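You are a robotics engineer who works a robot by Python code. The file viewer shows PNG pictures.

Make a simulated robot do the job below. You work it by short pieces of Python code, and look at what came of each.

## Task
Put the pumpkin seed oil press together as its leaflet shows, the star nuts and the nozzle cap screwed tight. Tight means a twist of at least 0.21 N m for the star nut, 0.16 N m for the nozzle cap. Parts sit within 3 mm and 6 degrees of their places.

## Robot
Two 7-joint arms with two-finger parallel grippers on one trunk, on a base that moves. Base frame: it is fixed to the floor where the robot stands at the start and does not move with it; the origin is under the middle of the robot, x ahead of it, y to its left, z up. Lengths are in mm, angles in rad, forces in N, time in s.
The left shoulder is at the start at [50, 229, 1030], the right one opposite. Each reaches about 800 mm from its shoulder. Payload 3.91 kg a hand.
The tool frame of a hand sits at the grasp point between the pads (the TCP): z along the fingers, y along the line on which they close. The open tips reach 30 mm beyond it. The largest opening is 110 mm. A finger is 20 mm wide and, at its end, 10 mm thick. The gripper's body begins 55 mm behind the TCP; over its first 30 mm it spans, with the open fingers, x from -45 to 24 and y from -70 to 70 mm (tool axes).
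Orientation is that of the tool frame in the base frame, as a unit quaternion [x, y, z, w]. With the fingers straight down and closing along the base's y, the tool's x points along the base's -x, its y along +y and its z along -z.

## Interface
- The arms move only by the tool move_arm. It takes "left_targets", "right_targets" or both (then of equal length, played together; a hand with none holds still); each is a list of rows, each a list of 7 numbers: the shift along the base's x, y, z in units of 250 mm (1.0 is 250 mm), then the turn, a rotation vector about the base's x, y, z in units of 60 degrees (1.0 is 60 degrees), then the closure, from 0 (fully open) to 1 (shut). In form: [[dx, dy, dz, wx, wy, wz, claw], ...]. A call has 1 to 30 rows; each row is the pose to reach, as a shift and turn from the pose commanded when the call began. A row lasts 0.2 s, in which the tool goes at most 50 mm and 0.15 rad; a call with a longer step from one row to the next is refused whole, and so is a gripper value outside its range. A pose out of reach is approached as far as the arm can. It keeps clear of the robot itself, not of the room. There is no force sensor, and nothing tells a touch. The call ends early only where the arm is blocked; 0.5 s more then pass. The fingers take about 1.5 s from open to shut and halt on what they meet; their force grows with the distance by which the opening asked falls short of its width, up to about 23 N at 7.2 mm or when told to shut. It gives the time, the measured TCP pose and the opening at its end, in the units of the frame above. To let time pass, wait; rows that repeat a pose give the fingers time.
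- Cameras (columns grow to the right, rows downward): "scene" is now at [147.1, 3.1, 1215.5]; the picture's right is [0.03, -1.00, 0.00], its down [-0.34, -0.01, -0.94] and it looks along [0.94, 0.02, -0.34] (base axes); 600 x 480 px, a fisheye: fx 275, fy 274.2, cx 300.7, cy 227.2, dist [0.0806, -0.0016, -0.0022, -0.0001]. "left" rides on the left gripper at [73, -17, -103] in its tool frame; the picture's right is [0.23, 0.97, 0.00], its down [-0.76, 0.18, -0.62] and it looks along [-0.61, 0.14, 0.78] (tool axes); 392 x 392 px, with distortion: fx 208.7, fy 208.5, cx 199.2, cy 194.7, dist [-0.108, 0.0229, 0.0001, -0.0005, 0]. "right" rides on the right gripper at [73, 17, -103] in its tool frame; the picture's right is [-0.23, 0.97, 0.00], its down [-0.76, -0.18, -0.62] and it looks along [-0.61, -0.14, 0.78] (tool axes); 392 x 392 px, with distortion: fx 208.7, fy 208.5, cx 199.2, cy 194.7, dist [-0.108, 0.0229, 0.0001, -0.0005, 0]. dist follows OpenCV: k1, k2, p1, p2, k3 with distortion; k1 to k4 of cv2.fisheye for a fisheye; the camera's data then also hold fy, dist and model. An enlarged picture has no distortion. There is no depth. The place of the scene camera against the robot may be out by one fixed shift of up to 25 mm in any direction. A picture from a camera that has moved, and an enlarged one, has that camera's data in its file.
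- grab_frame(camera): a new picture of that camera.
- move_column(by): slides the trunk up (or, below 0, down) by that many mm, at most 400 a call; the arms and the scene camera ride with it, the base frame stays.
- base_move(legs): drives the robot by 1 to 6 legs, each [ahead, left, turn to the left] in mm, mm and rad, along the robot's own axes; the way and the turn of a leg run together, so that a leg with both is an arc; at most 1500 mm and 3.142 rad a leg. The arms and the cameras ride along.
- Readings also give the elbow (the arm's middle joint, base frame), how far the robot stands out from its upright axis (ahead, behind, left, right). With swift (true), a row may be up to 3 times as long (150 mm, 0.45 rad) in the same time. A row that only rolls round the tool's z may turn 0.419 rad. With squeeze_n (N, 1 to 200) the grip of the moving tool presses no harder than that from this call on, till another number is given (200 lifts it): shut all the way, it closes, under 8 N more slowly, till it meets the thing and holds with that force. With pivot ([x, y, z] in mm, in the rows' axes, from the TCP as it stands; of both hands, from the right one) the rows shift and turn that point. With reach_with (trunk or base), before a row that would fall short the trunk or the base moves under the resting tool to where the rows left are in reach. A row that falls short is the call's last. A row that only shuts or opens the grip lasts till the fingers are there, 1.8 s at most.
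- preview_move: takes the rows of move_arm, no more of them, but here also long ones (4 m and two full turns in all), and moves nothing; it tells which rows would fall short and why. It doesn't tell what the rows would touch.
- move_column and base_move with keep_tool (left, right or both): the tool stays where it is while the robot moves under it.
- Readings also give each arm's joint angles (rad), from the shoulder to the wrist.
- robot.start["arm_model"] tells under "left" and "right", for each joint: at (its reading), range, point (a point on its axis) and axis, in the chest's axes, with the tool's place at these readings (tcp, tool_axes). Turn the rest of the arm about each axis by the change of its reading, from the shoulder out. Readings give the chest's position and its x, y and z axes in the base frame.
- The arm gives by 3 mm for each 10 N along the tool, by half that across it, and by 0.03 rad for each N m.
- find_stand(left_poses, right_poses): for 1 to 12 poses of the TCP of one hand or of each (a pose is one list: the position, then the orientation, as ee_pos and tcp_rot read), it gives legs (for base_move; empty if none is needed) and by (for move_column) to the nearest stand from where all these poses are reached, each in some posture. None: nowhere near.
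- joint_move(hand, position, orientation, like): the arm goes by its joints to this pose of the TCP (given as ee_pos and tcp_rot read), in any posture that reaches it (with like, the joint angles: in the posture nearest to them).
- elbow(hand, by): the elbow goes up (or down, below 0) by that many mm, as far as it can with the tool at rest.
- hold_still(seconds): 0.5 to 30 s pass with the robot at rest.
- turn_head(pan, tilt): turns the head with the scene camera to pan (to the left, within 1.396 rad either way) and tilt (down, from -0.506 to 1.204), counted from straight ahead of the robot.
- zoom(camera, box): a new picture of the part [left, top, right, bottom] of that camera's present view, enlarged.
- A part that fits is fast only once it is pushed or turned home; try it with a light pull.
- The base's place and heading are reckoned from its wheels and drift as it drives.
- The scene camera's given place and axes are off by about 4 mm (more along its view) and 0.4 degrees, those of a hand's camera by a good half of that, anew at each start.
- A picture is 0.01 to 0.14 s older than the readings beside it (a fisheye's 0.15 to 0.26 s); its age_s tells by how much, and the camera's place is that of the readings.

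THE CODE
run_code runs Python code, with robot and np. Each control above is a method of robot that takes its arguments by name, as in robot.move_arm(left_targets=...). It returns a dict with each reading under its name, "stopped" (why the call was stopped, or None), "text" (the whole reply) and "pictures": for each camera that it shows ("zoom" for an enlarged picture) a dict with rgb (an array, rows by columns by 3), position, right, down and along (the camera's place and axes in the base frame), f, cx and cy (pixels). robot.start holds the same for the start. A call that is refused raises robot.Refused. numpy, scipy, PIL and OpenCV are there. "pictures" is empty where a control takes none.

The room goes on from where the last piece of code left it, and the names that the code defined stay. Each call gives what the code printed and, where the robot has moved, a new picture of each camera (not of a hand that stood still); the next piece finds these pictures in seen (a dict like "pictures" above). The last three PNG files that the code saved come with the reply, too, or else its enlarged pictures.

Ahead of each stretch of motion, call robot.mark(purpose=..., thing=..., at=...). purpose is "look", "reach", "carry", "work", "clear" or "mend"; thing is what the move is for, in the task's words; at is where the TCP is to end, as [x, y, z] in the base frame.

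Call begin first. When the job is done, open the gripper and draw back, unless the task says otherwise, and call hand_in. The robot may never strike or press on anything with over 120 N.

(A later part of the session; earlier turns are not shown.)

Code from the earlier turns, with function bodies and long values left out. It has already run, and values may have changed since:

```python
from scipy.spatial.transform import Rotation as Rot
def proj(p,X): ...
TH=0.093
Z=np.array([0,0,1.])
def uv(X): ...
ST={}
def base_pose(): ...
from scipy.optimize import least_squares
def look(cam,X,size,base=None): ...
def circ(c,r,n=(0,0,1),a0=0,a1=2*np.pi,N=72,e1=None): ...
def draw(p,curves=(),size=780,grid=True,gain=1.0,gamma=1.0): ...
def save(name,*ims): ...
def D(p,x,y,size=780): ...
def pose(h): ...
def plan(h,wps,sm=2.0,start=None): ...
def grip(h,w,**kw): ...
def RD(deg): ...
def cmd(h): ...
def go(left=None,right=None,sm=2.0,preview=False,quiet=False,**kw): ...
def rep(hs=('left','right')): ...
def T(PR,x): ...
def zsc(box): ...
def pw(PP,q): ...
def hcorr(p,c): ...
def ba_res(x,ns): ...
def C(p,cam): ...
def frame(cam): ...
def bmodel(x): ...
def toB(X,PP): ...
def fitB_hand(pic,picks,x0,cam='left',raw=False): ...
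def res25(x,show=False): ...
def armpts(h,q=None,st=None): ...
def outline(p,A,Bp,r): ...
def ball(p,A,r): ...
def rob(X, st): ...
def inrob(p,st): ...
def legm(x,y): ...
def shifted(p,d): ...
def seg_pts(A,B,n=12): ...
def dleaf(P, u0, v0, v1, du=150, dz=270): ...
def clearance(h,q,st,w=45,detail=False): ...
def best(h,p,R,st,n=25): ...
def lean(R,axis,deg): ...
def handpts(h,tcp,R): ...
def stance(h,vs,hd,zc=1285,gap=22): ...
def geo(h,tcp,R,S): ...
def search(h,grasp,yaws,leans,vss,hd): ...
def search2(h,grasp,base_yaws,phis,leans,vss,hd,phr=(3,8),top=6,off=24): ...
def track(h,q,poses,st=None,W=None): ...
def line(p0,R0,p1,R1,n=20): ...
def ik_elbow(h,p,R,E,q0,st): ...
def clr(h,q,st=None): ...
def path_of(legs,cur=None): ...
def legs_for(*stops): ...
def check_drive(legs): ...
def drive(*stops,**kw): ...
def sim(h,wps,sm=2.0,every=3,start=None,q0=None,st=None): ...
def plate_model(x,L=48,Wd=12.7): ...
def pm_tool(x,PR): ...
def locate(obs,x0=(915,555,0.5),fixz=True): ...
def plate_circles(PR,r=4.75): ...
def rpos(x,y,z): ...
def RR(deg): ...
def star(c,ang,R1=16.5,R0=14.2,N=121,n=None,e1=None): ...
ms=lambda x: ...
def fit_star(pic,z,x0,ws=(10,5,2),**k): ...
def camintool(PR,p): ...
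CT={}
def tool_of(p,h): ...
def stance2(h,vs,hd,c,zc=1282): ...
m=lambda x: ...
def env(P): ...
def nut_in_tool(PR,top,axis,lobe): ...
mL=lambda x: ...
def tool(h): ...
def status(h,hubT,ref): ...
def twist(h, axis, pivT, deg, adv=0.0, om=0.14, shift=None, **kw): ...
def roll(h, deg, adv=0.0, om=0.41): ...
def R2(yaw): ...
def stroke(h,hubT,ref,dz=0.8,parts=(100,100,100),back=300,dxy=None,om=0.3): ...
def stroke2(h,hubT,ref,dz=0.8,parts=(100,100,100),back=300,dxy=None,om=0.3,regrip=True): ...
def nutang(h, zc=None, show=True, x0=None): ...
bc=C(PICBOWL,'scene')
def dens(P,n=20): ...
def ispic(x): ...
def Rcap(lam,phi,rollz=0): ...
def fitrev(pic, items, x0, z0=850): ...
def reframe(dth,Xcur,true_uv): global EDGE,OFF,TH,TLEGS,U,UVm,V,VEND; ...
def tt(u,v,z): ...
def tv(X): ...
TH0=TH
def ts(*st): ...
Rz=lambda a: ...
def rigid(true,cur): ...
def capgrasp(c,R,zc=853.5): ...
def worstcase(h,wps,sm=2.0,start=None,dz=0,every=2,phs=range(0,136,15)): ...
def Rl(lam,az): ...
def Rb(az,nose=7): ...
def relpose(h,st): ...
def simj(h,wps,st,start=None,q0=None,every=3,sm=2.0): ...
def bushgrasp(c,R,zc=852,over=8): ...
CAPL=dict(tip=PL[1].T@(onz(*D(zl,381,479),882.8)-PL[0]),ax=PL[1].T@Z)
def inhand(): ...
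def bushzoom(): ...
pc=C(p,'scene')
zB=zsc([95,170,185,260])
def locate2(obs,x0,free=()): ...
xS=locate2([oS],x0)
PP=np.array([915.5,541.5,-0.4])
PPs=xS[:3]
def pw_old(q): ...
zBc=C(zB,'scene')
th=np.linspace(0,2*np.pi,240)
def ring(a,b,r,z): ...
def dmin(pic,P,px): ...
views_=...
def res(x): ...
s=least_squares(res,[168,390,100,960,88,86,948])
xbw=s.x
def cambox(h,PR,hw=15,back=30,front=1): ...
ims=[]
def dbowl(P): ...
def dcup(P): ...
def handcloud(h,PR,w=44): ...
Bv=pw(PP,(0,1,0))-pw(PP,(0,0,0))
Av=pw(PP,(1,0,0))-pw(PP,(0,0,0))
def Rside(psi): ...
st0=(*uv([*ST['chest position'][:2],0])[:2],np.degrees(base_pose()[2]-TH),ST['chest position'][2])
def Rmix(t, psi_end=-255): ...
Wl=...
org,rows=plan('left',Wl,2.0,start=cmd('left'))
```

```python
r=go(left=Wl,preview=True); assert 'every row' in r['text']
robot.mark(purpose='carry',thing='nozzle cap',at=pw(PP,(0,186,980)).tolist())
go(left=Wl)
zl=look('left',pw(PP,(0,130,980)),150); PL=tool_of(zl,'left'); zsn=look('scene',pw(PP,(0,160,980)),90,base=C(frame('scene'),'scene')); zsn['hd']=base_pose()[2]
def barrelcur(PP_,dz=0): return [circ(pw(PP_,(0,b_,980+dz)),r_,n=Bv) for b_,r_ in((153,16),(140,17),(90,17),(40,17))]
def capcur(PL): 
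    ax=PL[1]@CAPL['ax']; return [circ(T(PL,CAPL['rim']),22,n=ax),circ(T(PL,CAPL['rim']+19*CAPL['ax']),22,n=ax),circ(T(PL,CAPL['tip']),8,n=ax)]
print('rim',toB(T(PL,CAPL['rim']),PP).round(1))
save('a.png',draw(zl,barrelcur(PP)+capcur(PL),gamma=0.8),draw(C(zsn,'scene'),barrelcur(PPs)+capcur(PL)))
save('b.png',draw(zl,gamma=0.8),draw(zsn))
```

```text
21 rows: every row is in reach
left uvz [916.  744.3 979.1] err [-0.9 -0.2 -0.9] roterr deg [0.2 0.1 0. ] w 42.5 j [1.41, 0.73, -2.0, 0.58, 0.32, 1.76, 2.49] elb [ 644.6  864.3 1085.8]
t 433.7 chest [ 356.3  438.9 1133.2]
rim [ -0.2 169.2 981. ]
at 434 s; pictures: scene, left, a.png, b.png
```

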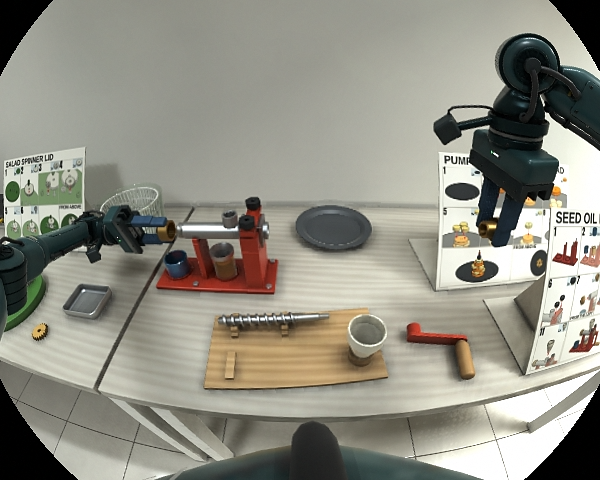

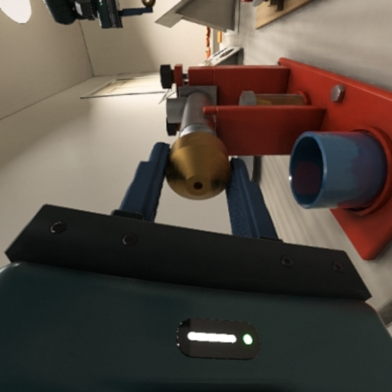

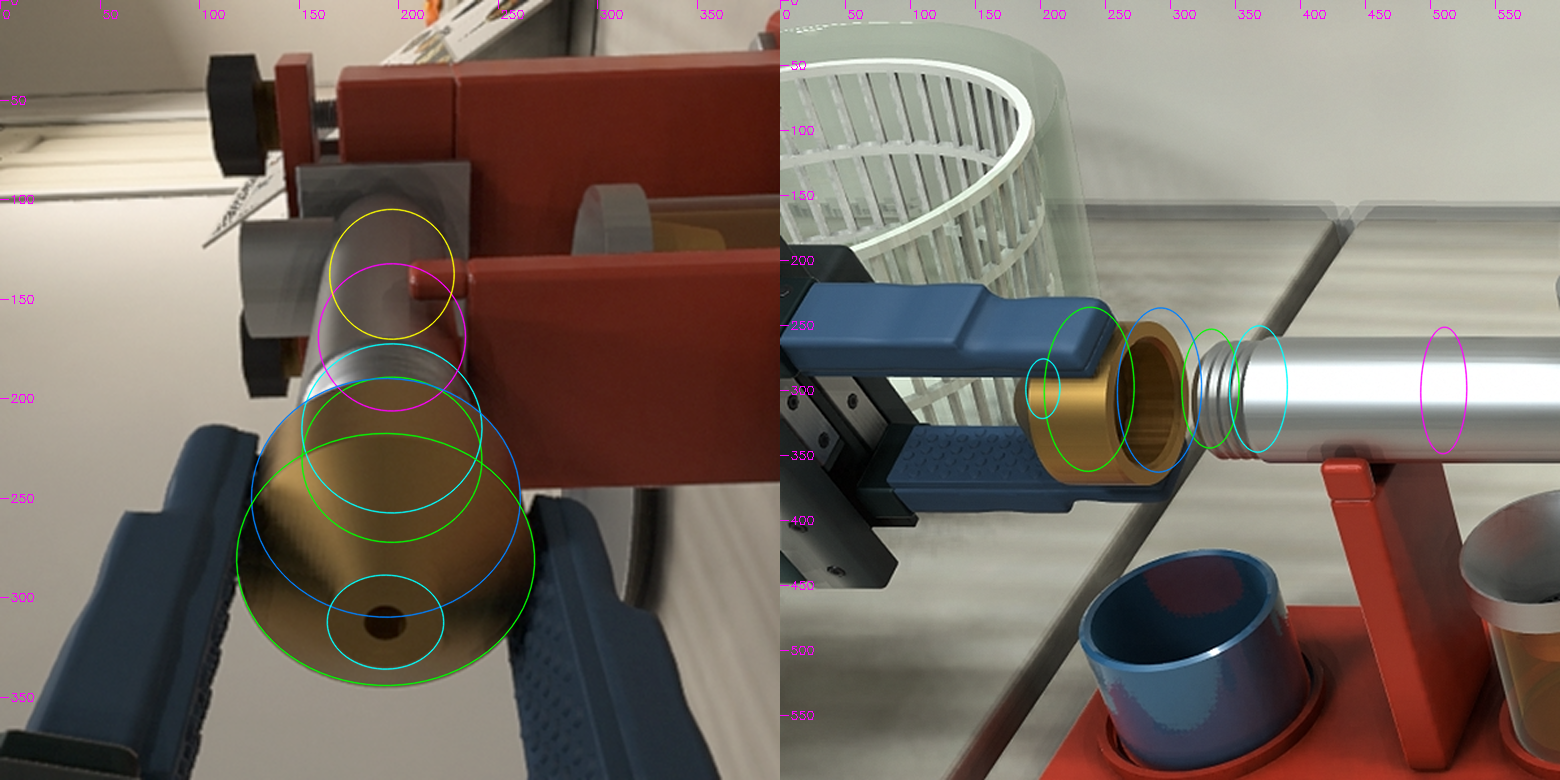

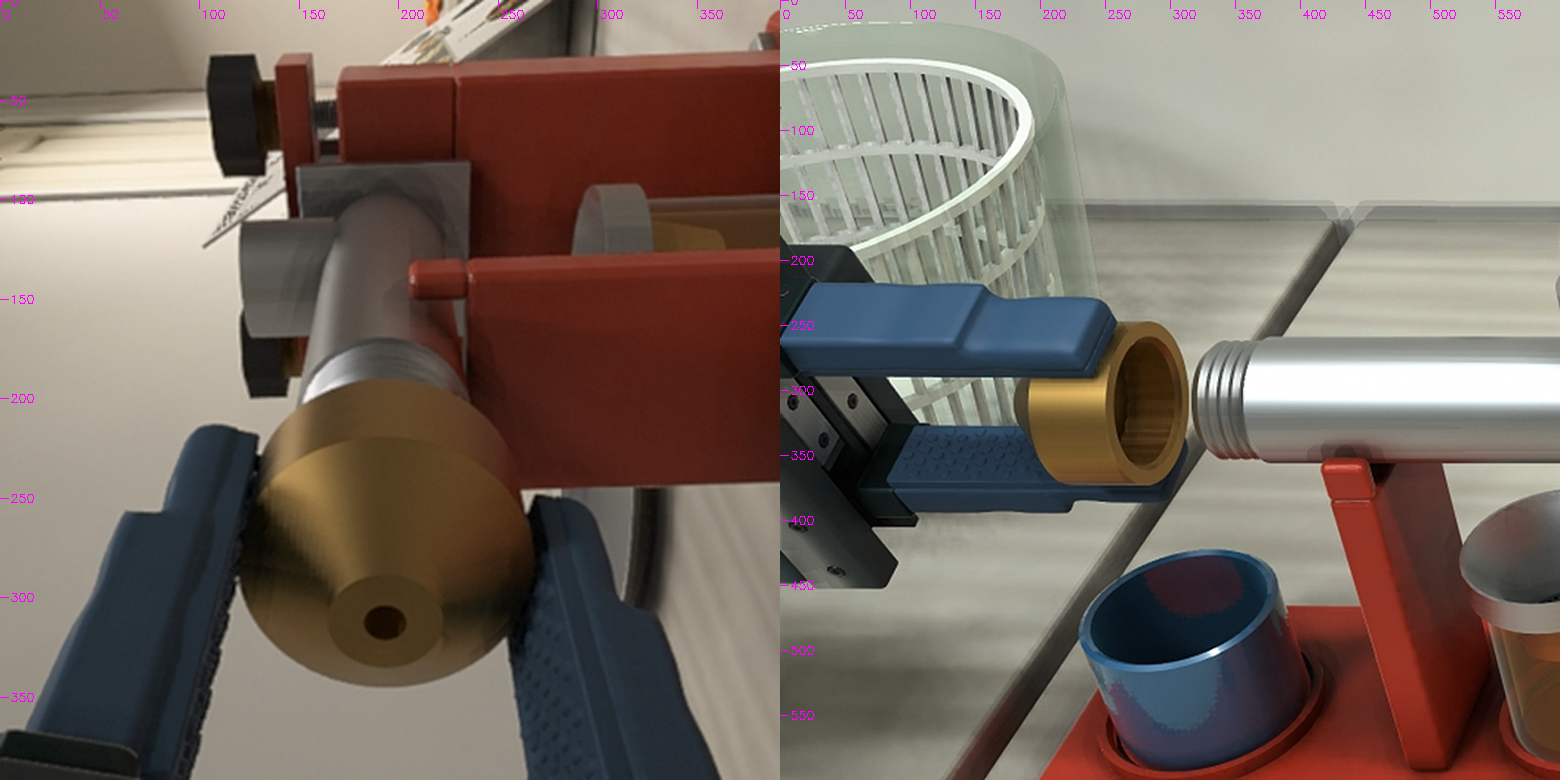

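```python
def lagb(h):
    P=tool(h); Pr=pose(h); c=cmd(h); ax=c[1][:,2]
    print('cmd b',toB(c[0],PP).round(1),'cam-cmd',(toB(P[0],PP)-toB(c[0],PP)).round(1),'read-cmd',(toB(Pr[0],PP)-toB(c[0],PP)).round(1),'rot in tool',np.degrees(Rot.from_matrix(c[1].T@P[1]).as_rotvec()).round(2).tolist(),np.degrees(Rot.from_matrix(c[1].T@Pr[1]).as_rotvec()).round(2).tolist(),'w',ST[h+'_width'],'j7',ST[h+'_joint angles'][6])
lagb('left')
robot.mark(purpose='work',thing='nozzle cap',at=pw(PP,(0,176,980)).tolist())
go(left=[dict(d=0.6*Av+0.5*Z-14*Bv,v=10),dict(d=-13*Bv,v=4)],sm=1,quiet=True); lagb('left')
BOXN=[145,205,205,265]
def capviews():
    zl=look('left',T(tool('left'),[0,0,40]),110); PL=tool_of(zl,'left'); zs_=zsc(BOXN); return draw(zl,capcur(PL),gamma=0.7),draw(zs_)
save('a.png',*capviews())
```

```text
cmd b [  0. 203. 980.] cam-cmd [ 0.2 -0.9  0.7] read-cmd [-0.9 -0.2 -0.9] rot in tool [0.12, 0.1, -0.16] [-0.18, 0.03, -0.11] w 42.5 j7 2.487
cmd b [  0.6 176.  980.5] cam-cmd [ 0.4  2.4 -0.8] read-cmd [-1.2  3.3  0. ] rot in tool [-0.13, 0.0, -0.15] [-0.18, 0.03, -0.11] w 42.5 j7 2.473
at 435 s; pictures: scene, left, a.png
```

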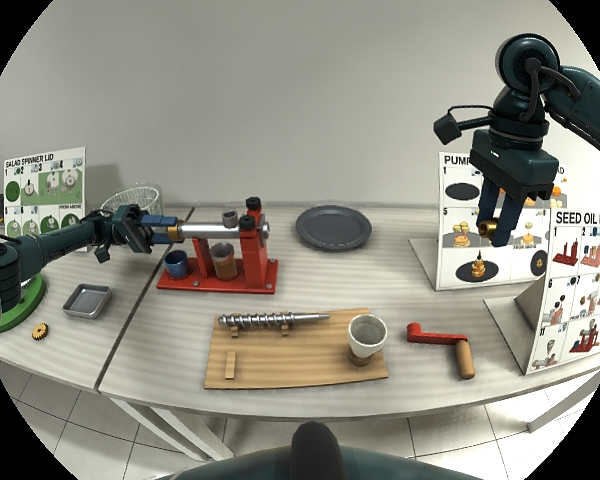

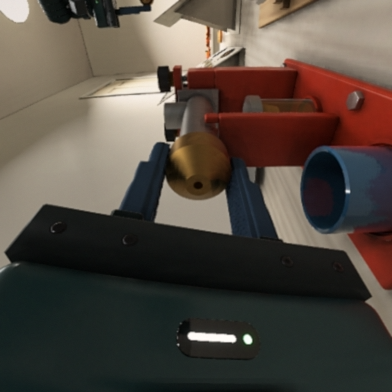

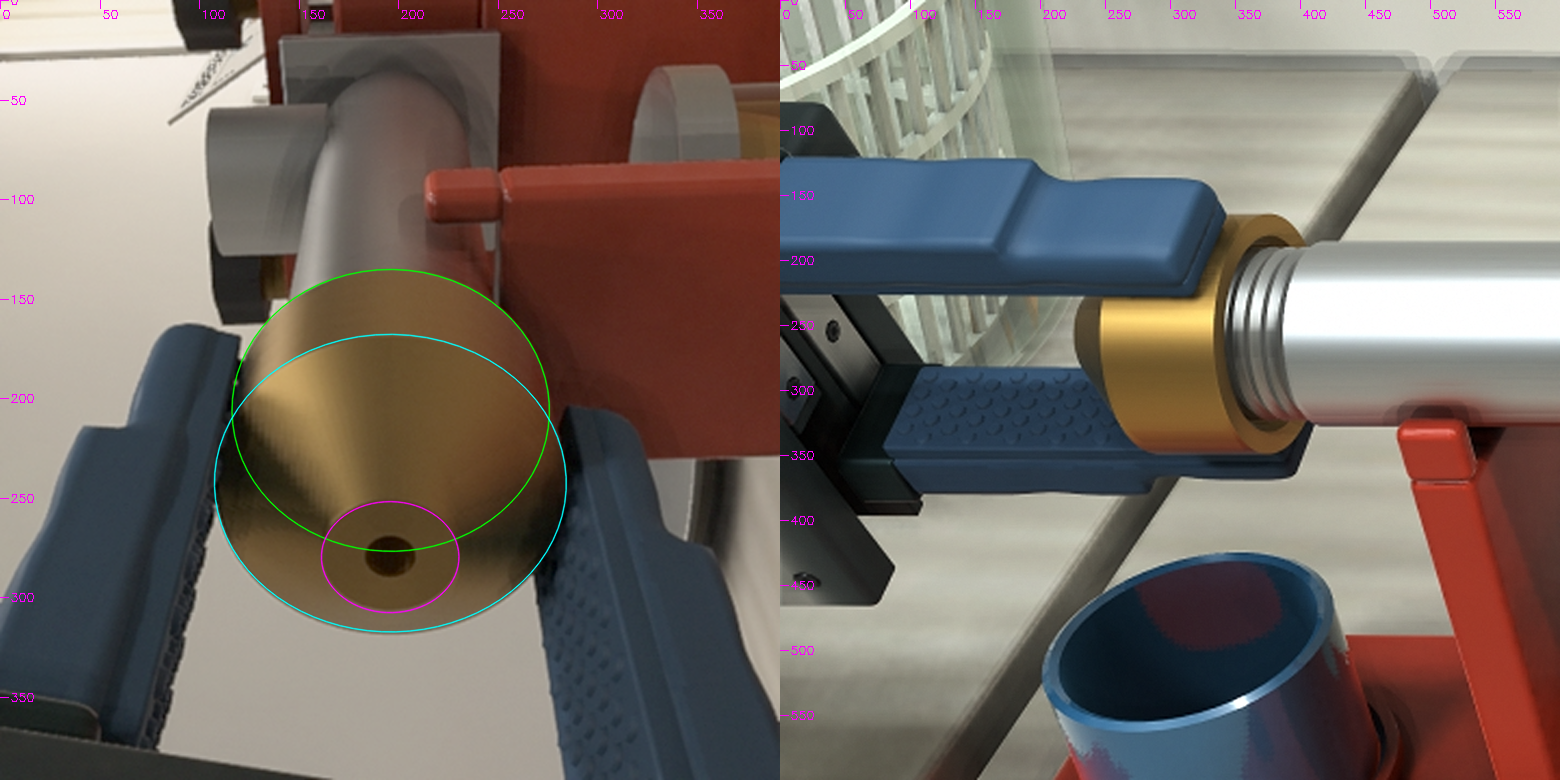

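```python
roll('left',130,om=0.25); lagb('left')
zb_=zsc([110,180,200,270])
save('a.png',*capviews()); save('b.png',draw(zb_))
```

```text
cmd b [  0.6 176.  980.5] cam-cmd [-0.8  2.2 -0.4] read-cmd [-2.2  2.1  0.6] rot in tool [0.03, 0.41, -0.33] [-0.15, 0.34, -0.17] w 42.5 j7 0.309
at 438 s; pictures: scene, left, a.png, b.png
```

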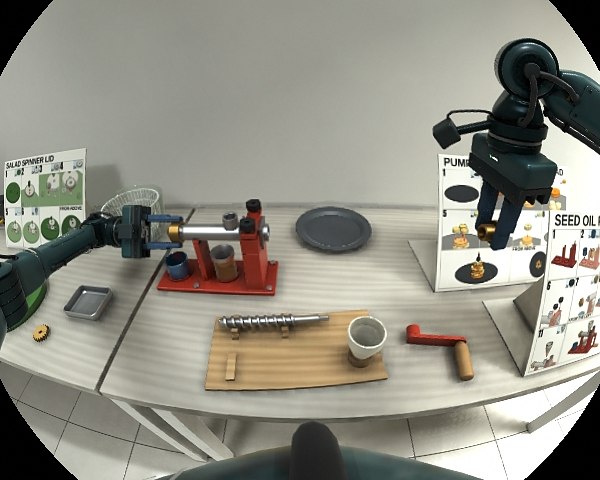

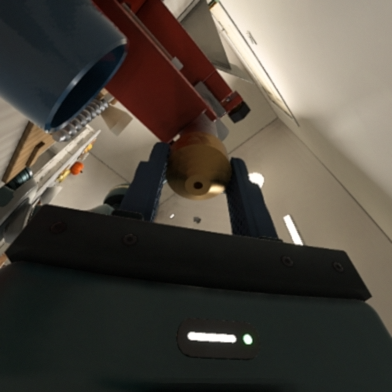

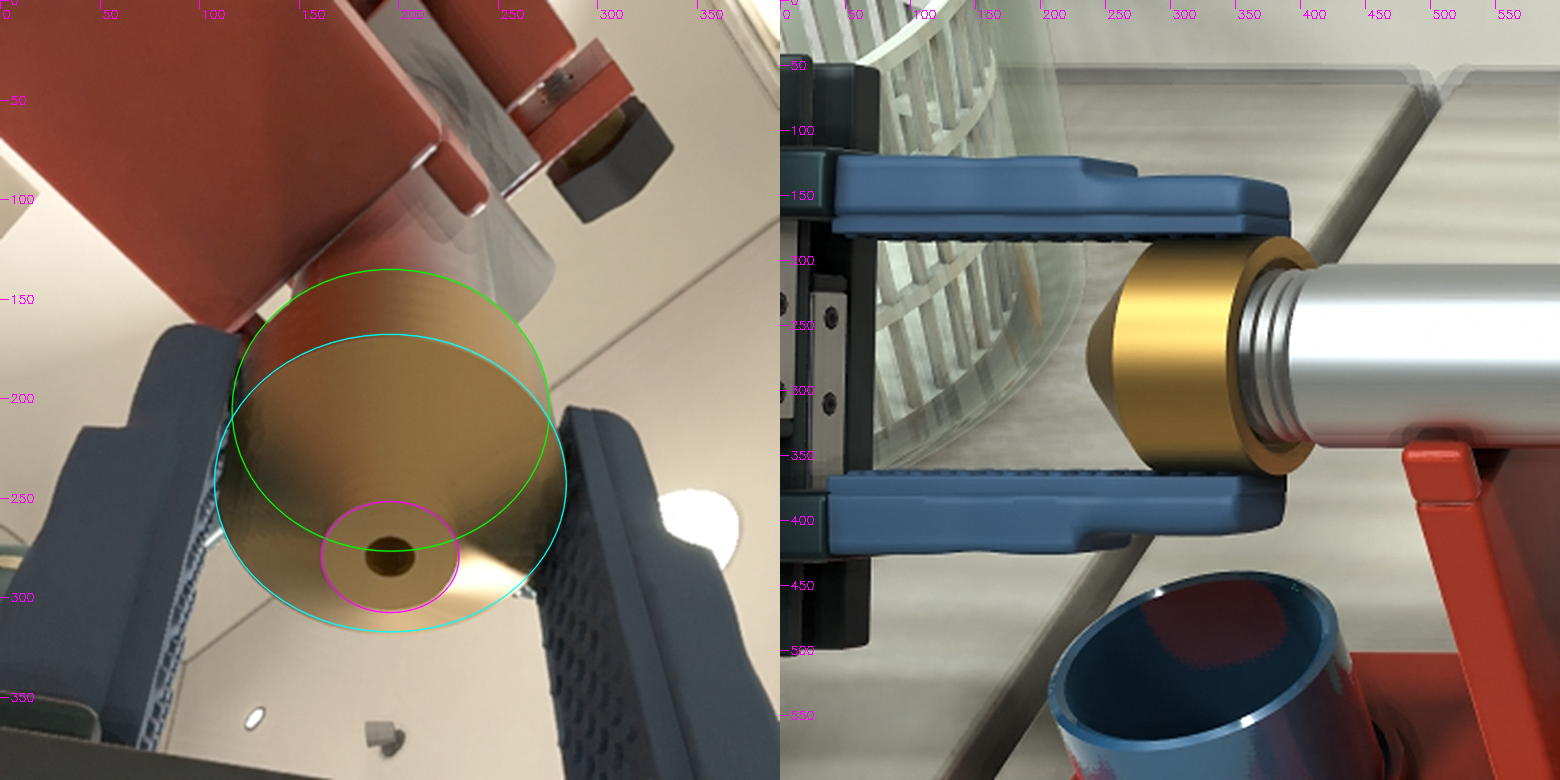

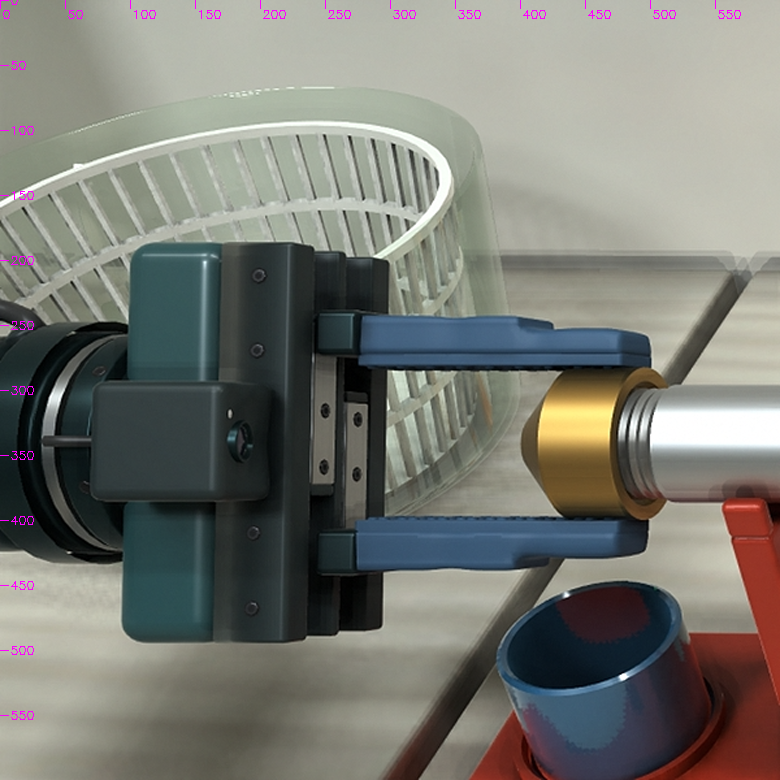

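```python
roll('left',170,om=0.25); lagb('left'); rep(['left'])
zb_=zsc([110,180,200,270])
save('a.png',*capviews()); save('b.png',draw(zb_))
```

```text
cmd b [  0.6 176.  980.5] cam-cmd [ 0.3  1.2 -0.7] read-cmd [-0.7  1.1  0. ] rot in tool [-0.04, -0.06, 0.03] [-0.08, 0.01, 0.04] w 42.5 j7 -2.527
left uvz [916.6 718.6 980.5] err [-0.7  1.1  0. ] roterr deg [ 0.  -0.  -0.1] w 42.5 j [1.1, 0.74, -1.11, 0.71, -0.34, 1.66, -2.53] elb [ 624.8  863.5 1037.8]
t 440.4 chest [ 356.7  440.  1138.1]
at 440 s; pictures: scene, left, a.png, b.png
```

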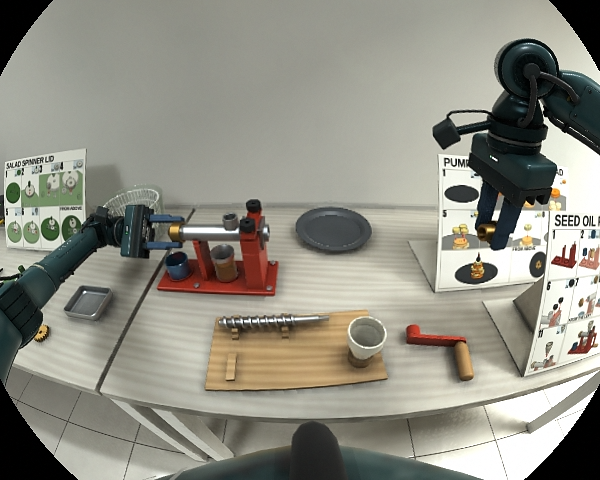

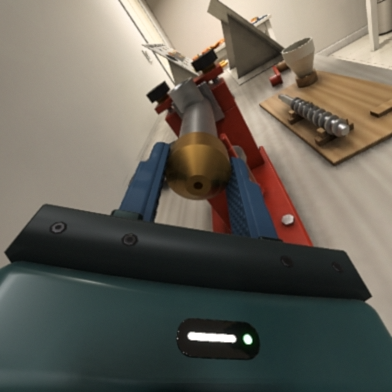

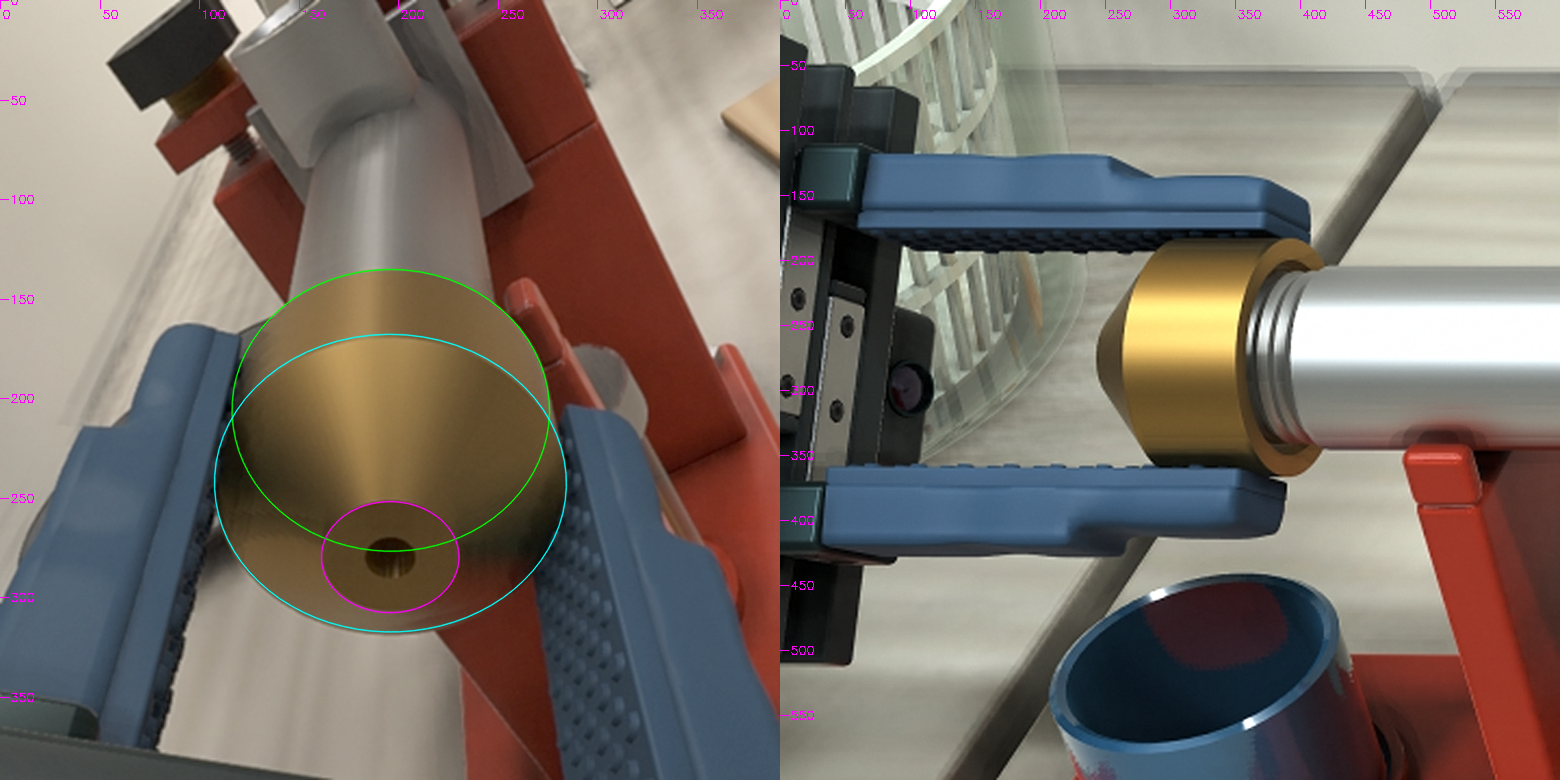

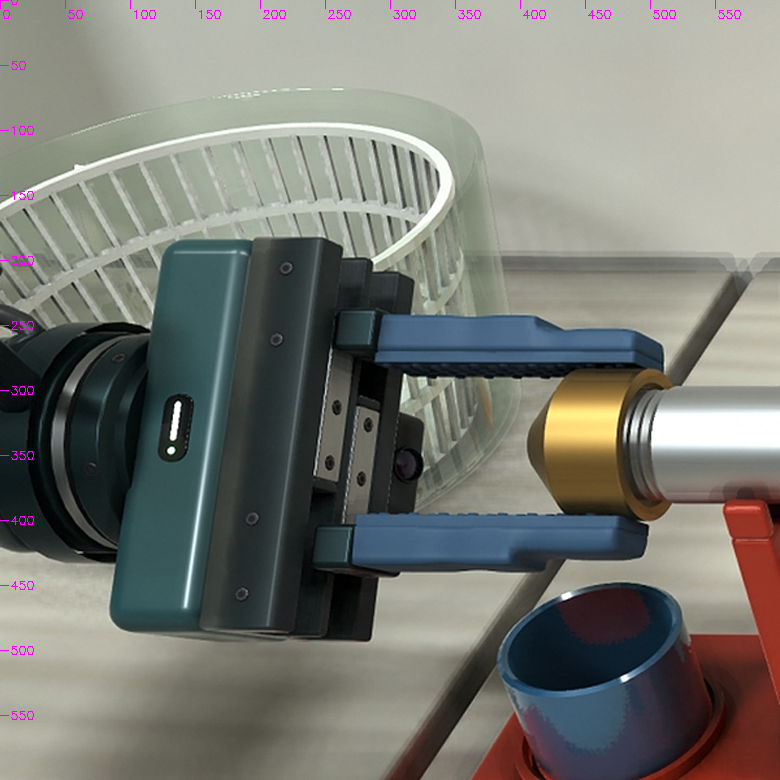

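```python
def capstroke(adv,parts,back=300):
    go(left=[dict(w=53,t=2,d=-Bv*adv)],sm=0.5,quiet=True)
    roll('left',-back); grip('left',0); lagb('left')
    for d in parts:
        roll('left',d,om=0.3); lagb('left')
capstroke(0.8,(150,150))
save('a.png',*capviews())
```

```text
left width 42.2
cmd b [  0.6 175.2 980.5] cam-cmd [ 0.8 -1.2 -0.5] read-cmd [-2.9  0.   0.4] rot in tool [-0.0, 0.11, -0.11] [0.16, 0.14, -0.12] w 42.2 j7 2.468
cmd b [  0.6 175.2 980.5] cam-cmd [-0.8 -1.  -0.1] read-cmd [-1.3 -1.9 -0.2] rot in tool [0.12, 0.32, -0.05] [0.02, 0.41, -0.13] w 42.2 j7 -0.024
cmd b [  0.6 175.2 980.5] cam-cmd [ 0.1 -3.5 -0.9] read-cmd [-1.  -2.3 -0.8] rot in tool [0.14, 0.0, -0.05] [0.04, 0.14, -0.04] w 42.2 j7 -2.524
at 451 s; pictures: scene, left, a.png
```

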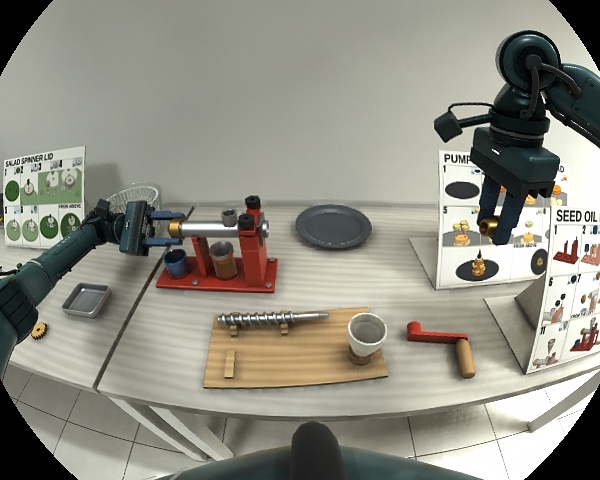

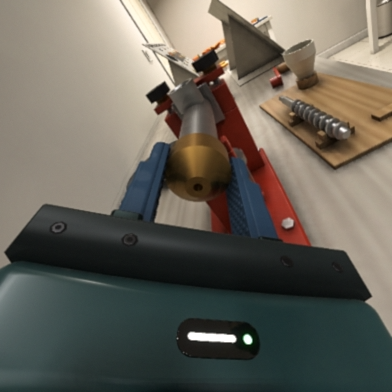

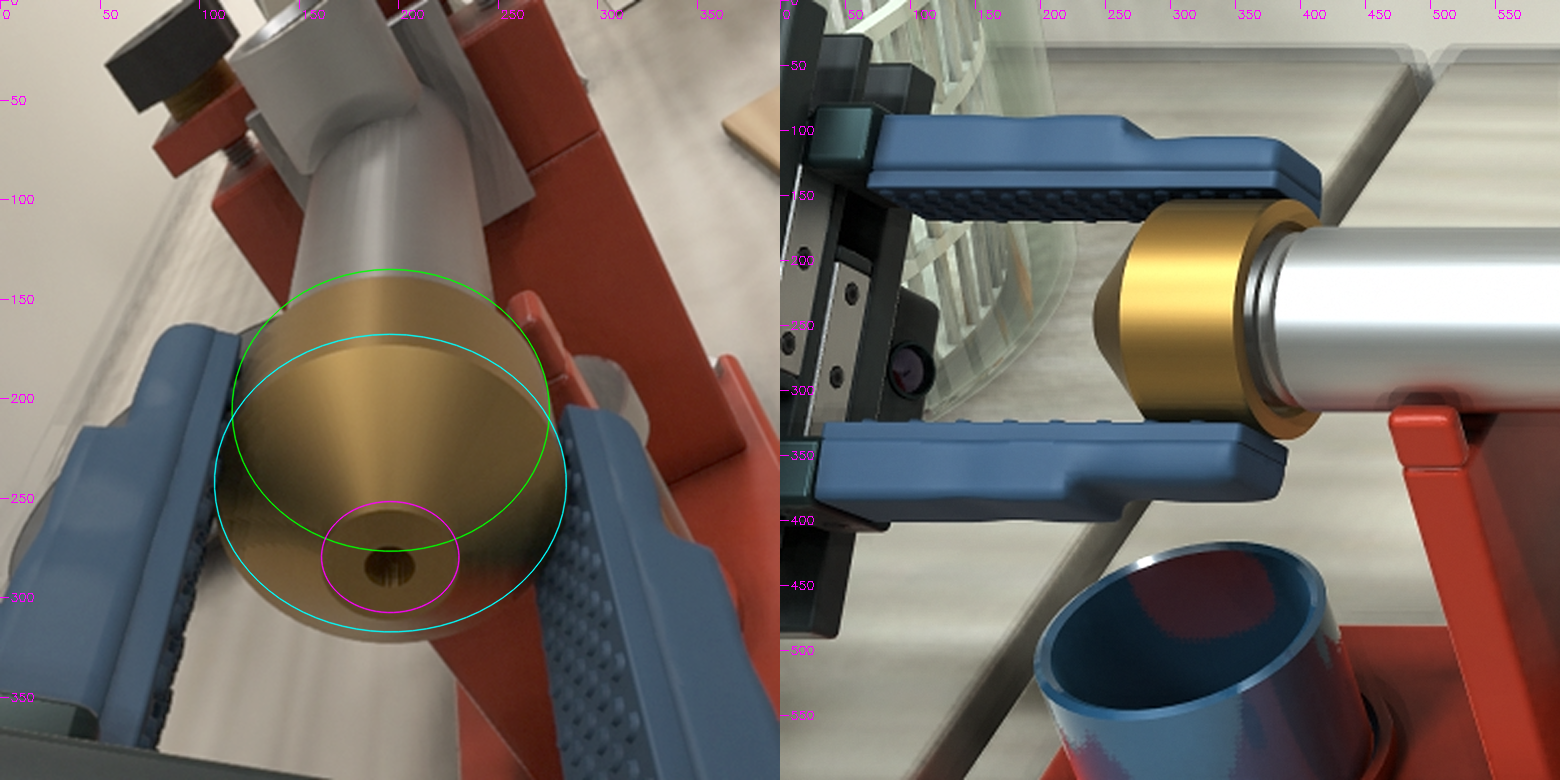

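```python
def rolladv(h,deg,adv,om=0.3):
    try: return twist(h,cmd(h)[1][:,2],[0,0,0],deg,adv=adv,om=om)
    except robot.Refused as ex:
        print('no advance in a fast roll'); return roll(h,deg,om=om)
go(left=[dict(w=53,t=2,d=-Bv*2.3)],sm=0.5,quiet=True)
roll('left',-300); grip('left',0); lagb('left')
for d in(150,150):
    rolladv('left',d,1.2); lagb('left')
save('a.png',*capviews())
```

```text
left width 42.4
cmd b [  0.6 172.9 980.5] cam-cmd [ 0.2 -0.4 -0.6] read-cmd [-1.5 -0.  -0.9] rot in tool [0.08, 0.06, -0.1] [-0.1, 0.01, -0.1] w 42.4 j7 2.468
cmd b [  0.6 171.7 980.5] cam-cmd [-1.4 -0.3 -1.2] read-cmd [-1.4 -0.8  0.2] rot in tool [-0.04, 0.28, -0.11] [-0.05, 0.32, -0.04] w 42.4 j7 -0.026
cmd b [  0.6 170.5 980.5] cam-cmd [ 0.1 -0.4 -1.7] read-cmd [-0.7  0.1  0.2] rot in tool [0.09, 0.09, 0.11] [0.07, 0.07, 0.04] w 42.4 j7 -2.522
at 460 s; pictures: scene, a.png
```

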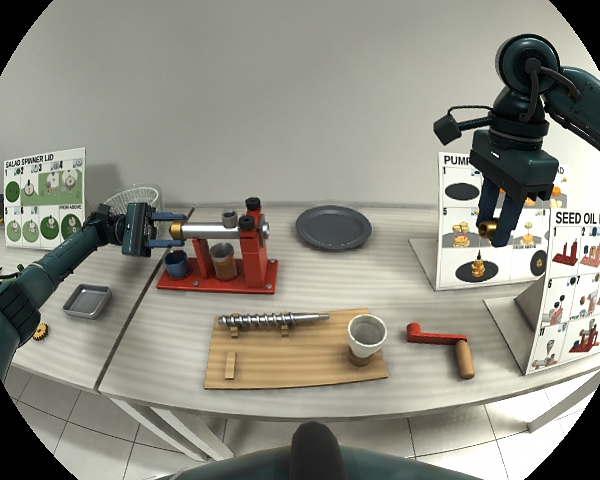

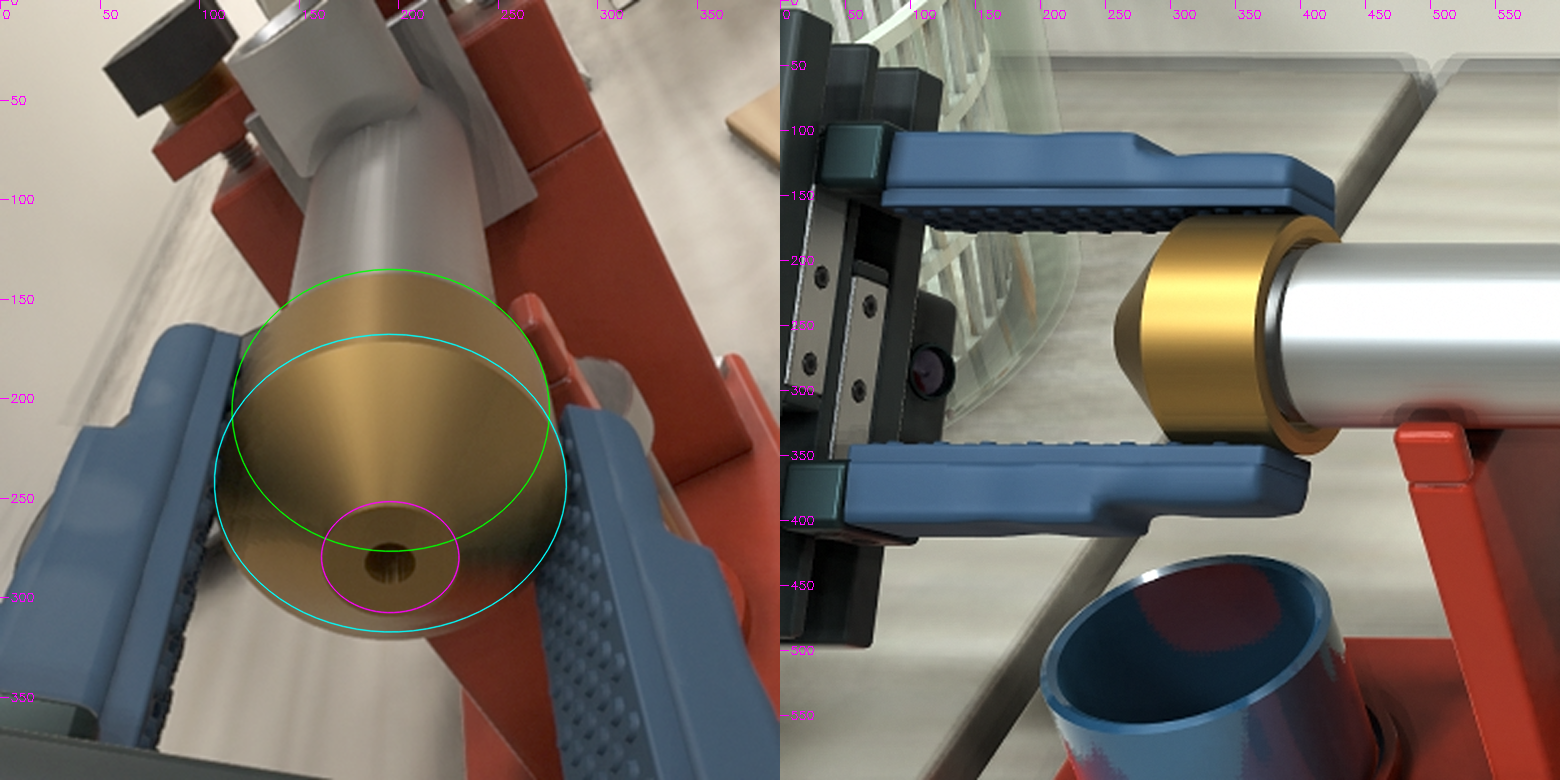

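```python
go(left=[dict(w=53,t=2,d=-Bv*0.3)],sm=0.5,quiet=True)
roll('left',-300); grip('left',0); lagb('left')
ims=[]
def gapview():
    z=zsc([160,215,196,251]); return draw(z,size=520,grid=False)
for d,adv in((150,1.2),(75,0.5),(75,0.4)):
    rolladv('left',d,adv,om=0.25); lagb('left'); ims.append(gapview())
save('a.png',*ims); save('b.png',*capviews())
```

```text
left width 42.7
cmd b [  0.6 170.2 980.5] cam-cmd [1.1 0.1 0. ] read-cmd [-1.7 -0.3 -1.2] rot in tool [0.23, 0.39, -0.13] [0.2, 0.38, -0.04] w 42.7 j7 2.477
cmd b [  0.6 169.  980.5] cam-cmd [-2.4  1.1 -1.1] read-cmd [-1.  -0.2 -1. ] rot in tool [0.16, 0.29, 0.17] [0.02, 0.25, 0.19] w 42.7 j7 -0.023
cmd b [  0.6 168.5 980.5] cam-cmd [-0.8 -0.4 -2.1] read-cmd [-1.1 -0.1 -1.5] rot in tool [0.1, 0.08, -0.42] [0.19, 0.11, -0.3] w 43.6 j7 -1.26
cmd b [  0.6 168.1 980.5] cam-cmd [-0.1 -0.7  0.6] read-cmd [-2.  -1.5  1.3] rot in tool [-0.09, 0.0, -0.35] [-0.06, -0.08, -0.39] w 42.1 j7 -2.503
at 471 s; pictures: scene, a.png, b.png
```

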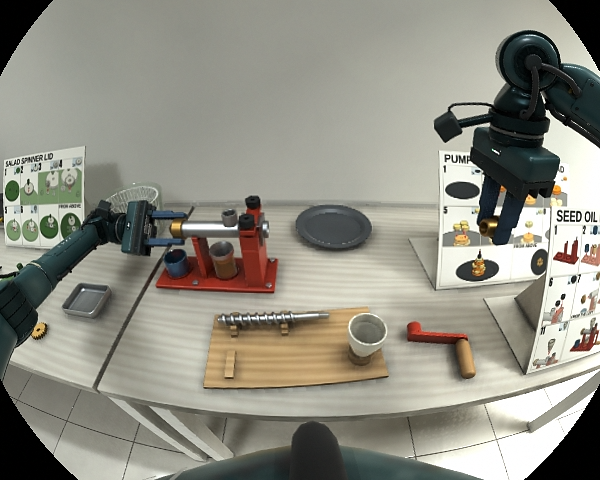

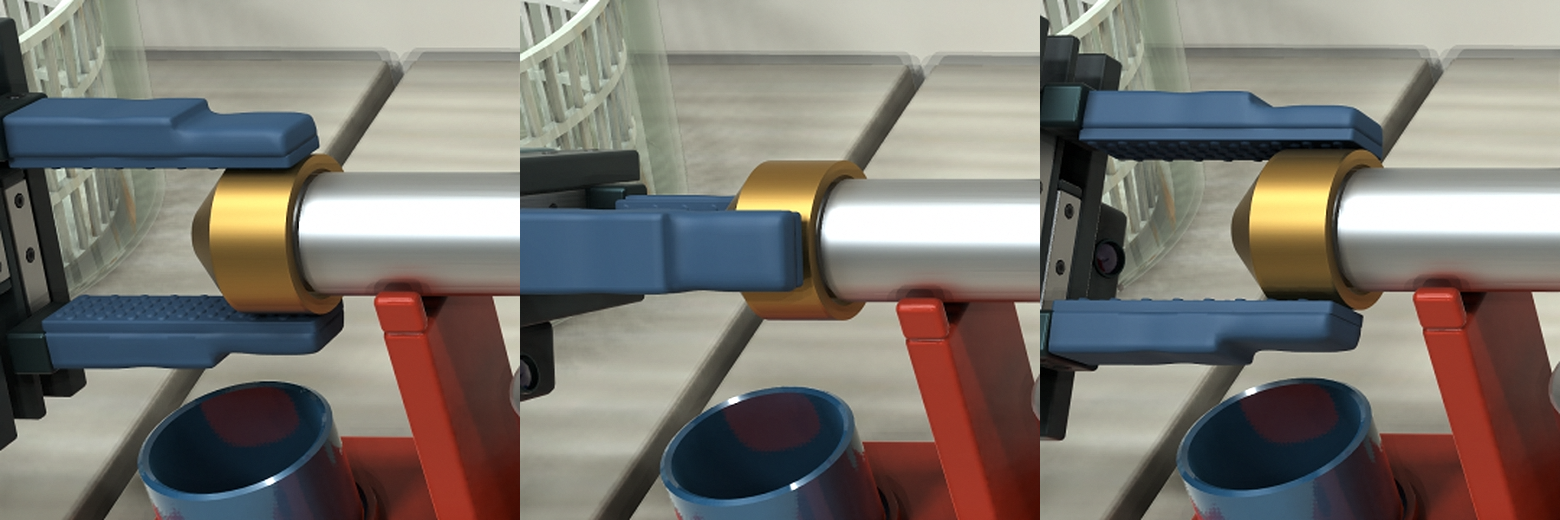

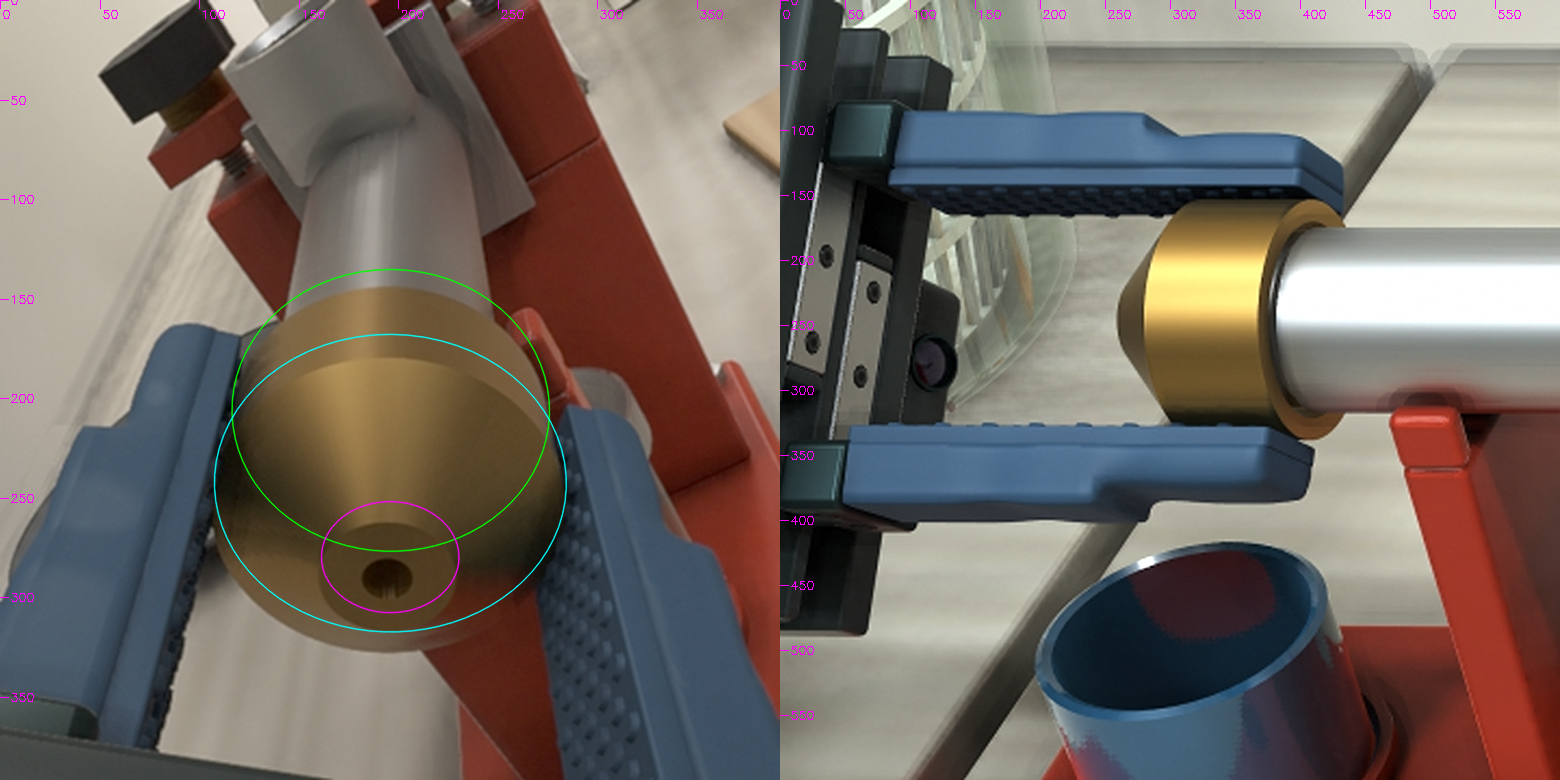

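```python
g0=gapview()
go(left=[dict(w=52,t=2)],sm=0.5,quiet=True)
roll('left',-100); grip('left',0); lagb('left')
for d in(25,25):
    roll('left',d,om=0.12); lagb('left')
save('a.png',g0,gapview())
```

```text
left width 43.6
cmd b [  0.6 168.1 980.5] cam-cmd [ 0.2 -0.9 -1.1] read-cmd [-2.  -0.7 -0.9] rot in tool [0.07, 0.15, -0.29] [-0.05, 0.15, -0.22] w 43.6 j7 -0.859
cmd b [  0.6 168.1 980.5] cam-cmd [ 0.9 -1.8 -1.1] read-cmd [-1.8 -0.7 -0.6] rot in tool [0.04, 0.42, -0.3] [0.21, 0.47, -0.31] w 43.9 j7 -1.267
cmd b [  0.6 168.1 980.5] cam-cmd [-0.6 -1.3 -0.4] read-cmd [-1.9 -0.7 -0.8] rot in tool [0.09, 0.07, -0.72] [0.08, 0.13, -0.69] w 43.7 j7 -1.669
at 478 s; pictures: scene, left, a.png
```

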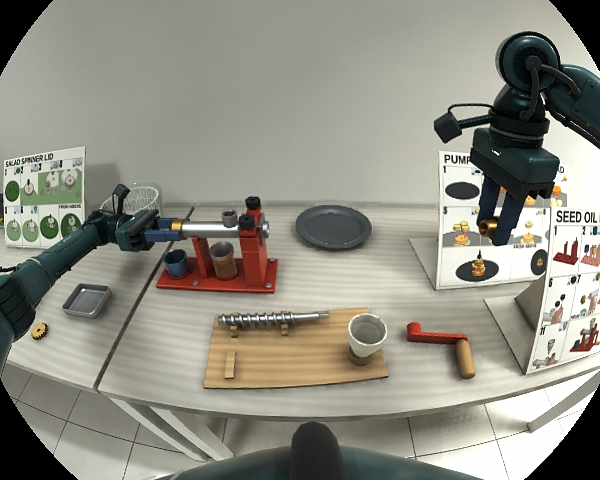

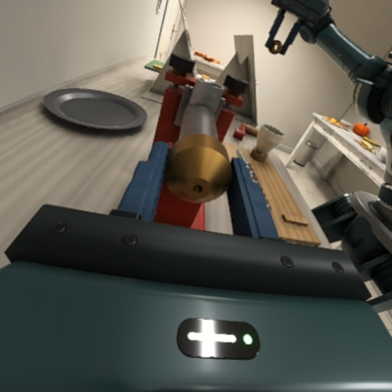

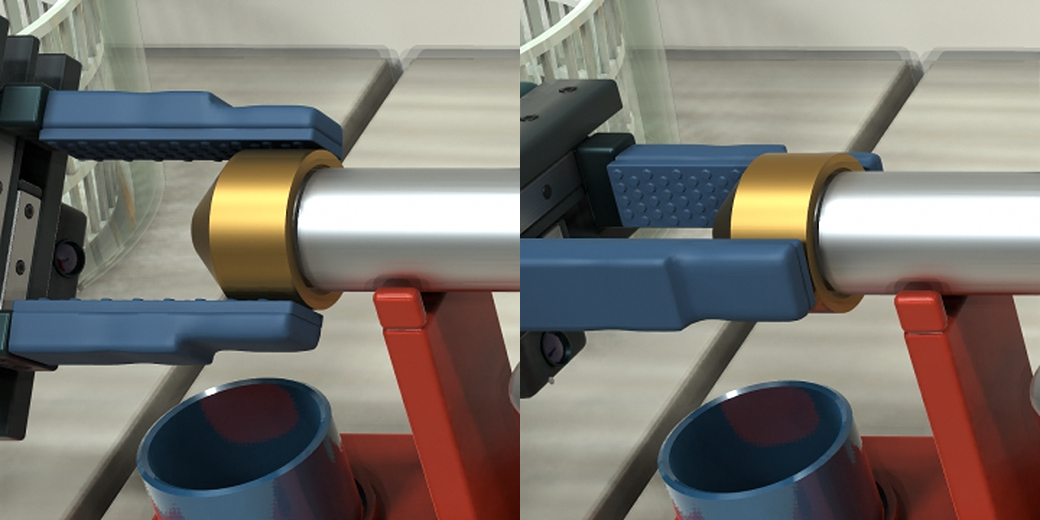

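```python
zS=zsc([212,258,336,382]); zS2=zsc([285,290,345,350]); zS3=zsc([205,290,265,350])
save('a.png',draw(zS,size=1400)); save('b.png',draw(zS3),draw(zS2))
```

```text
at 478 s; pictures: a.png, b.png
```

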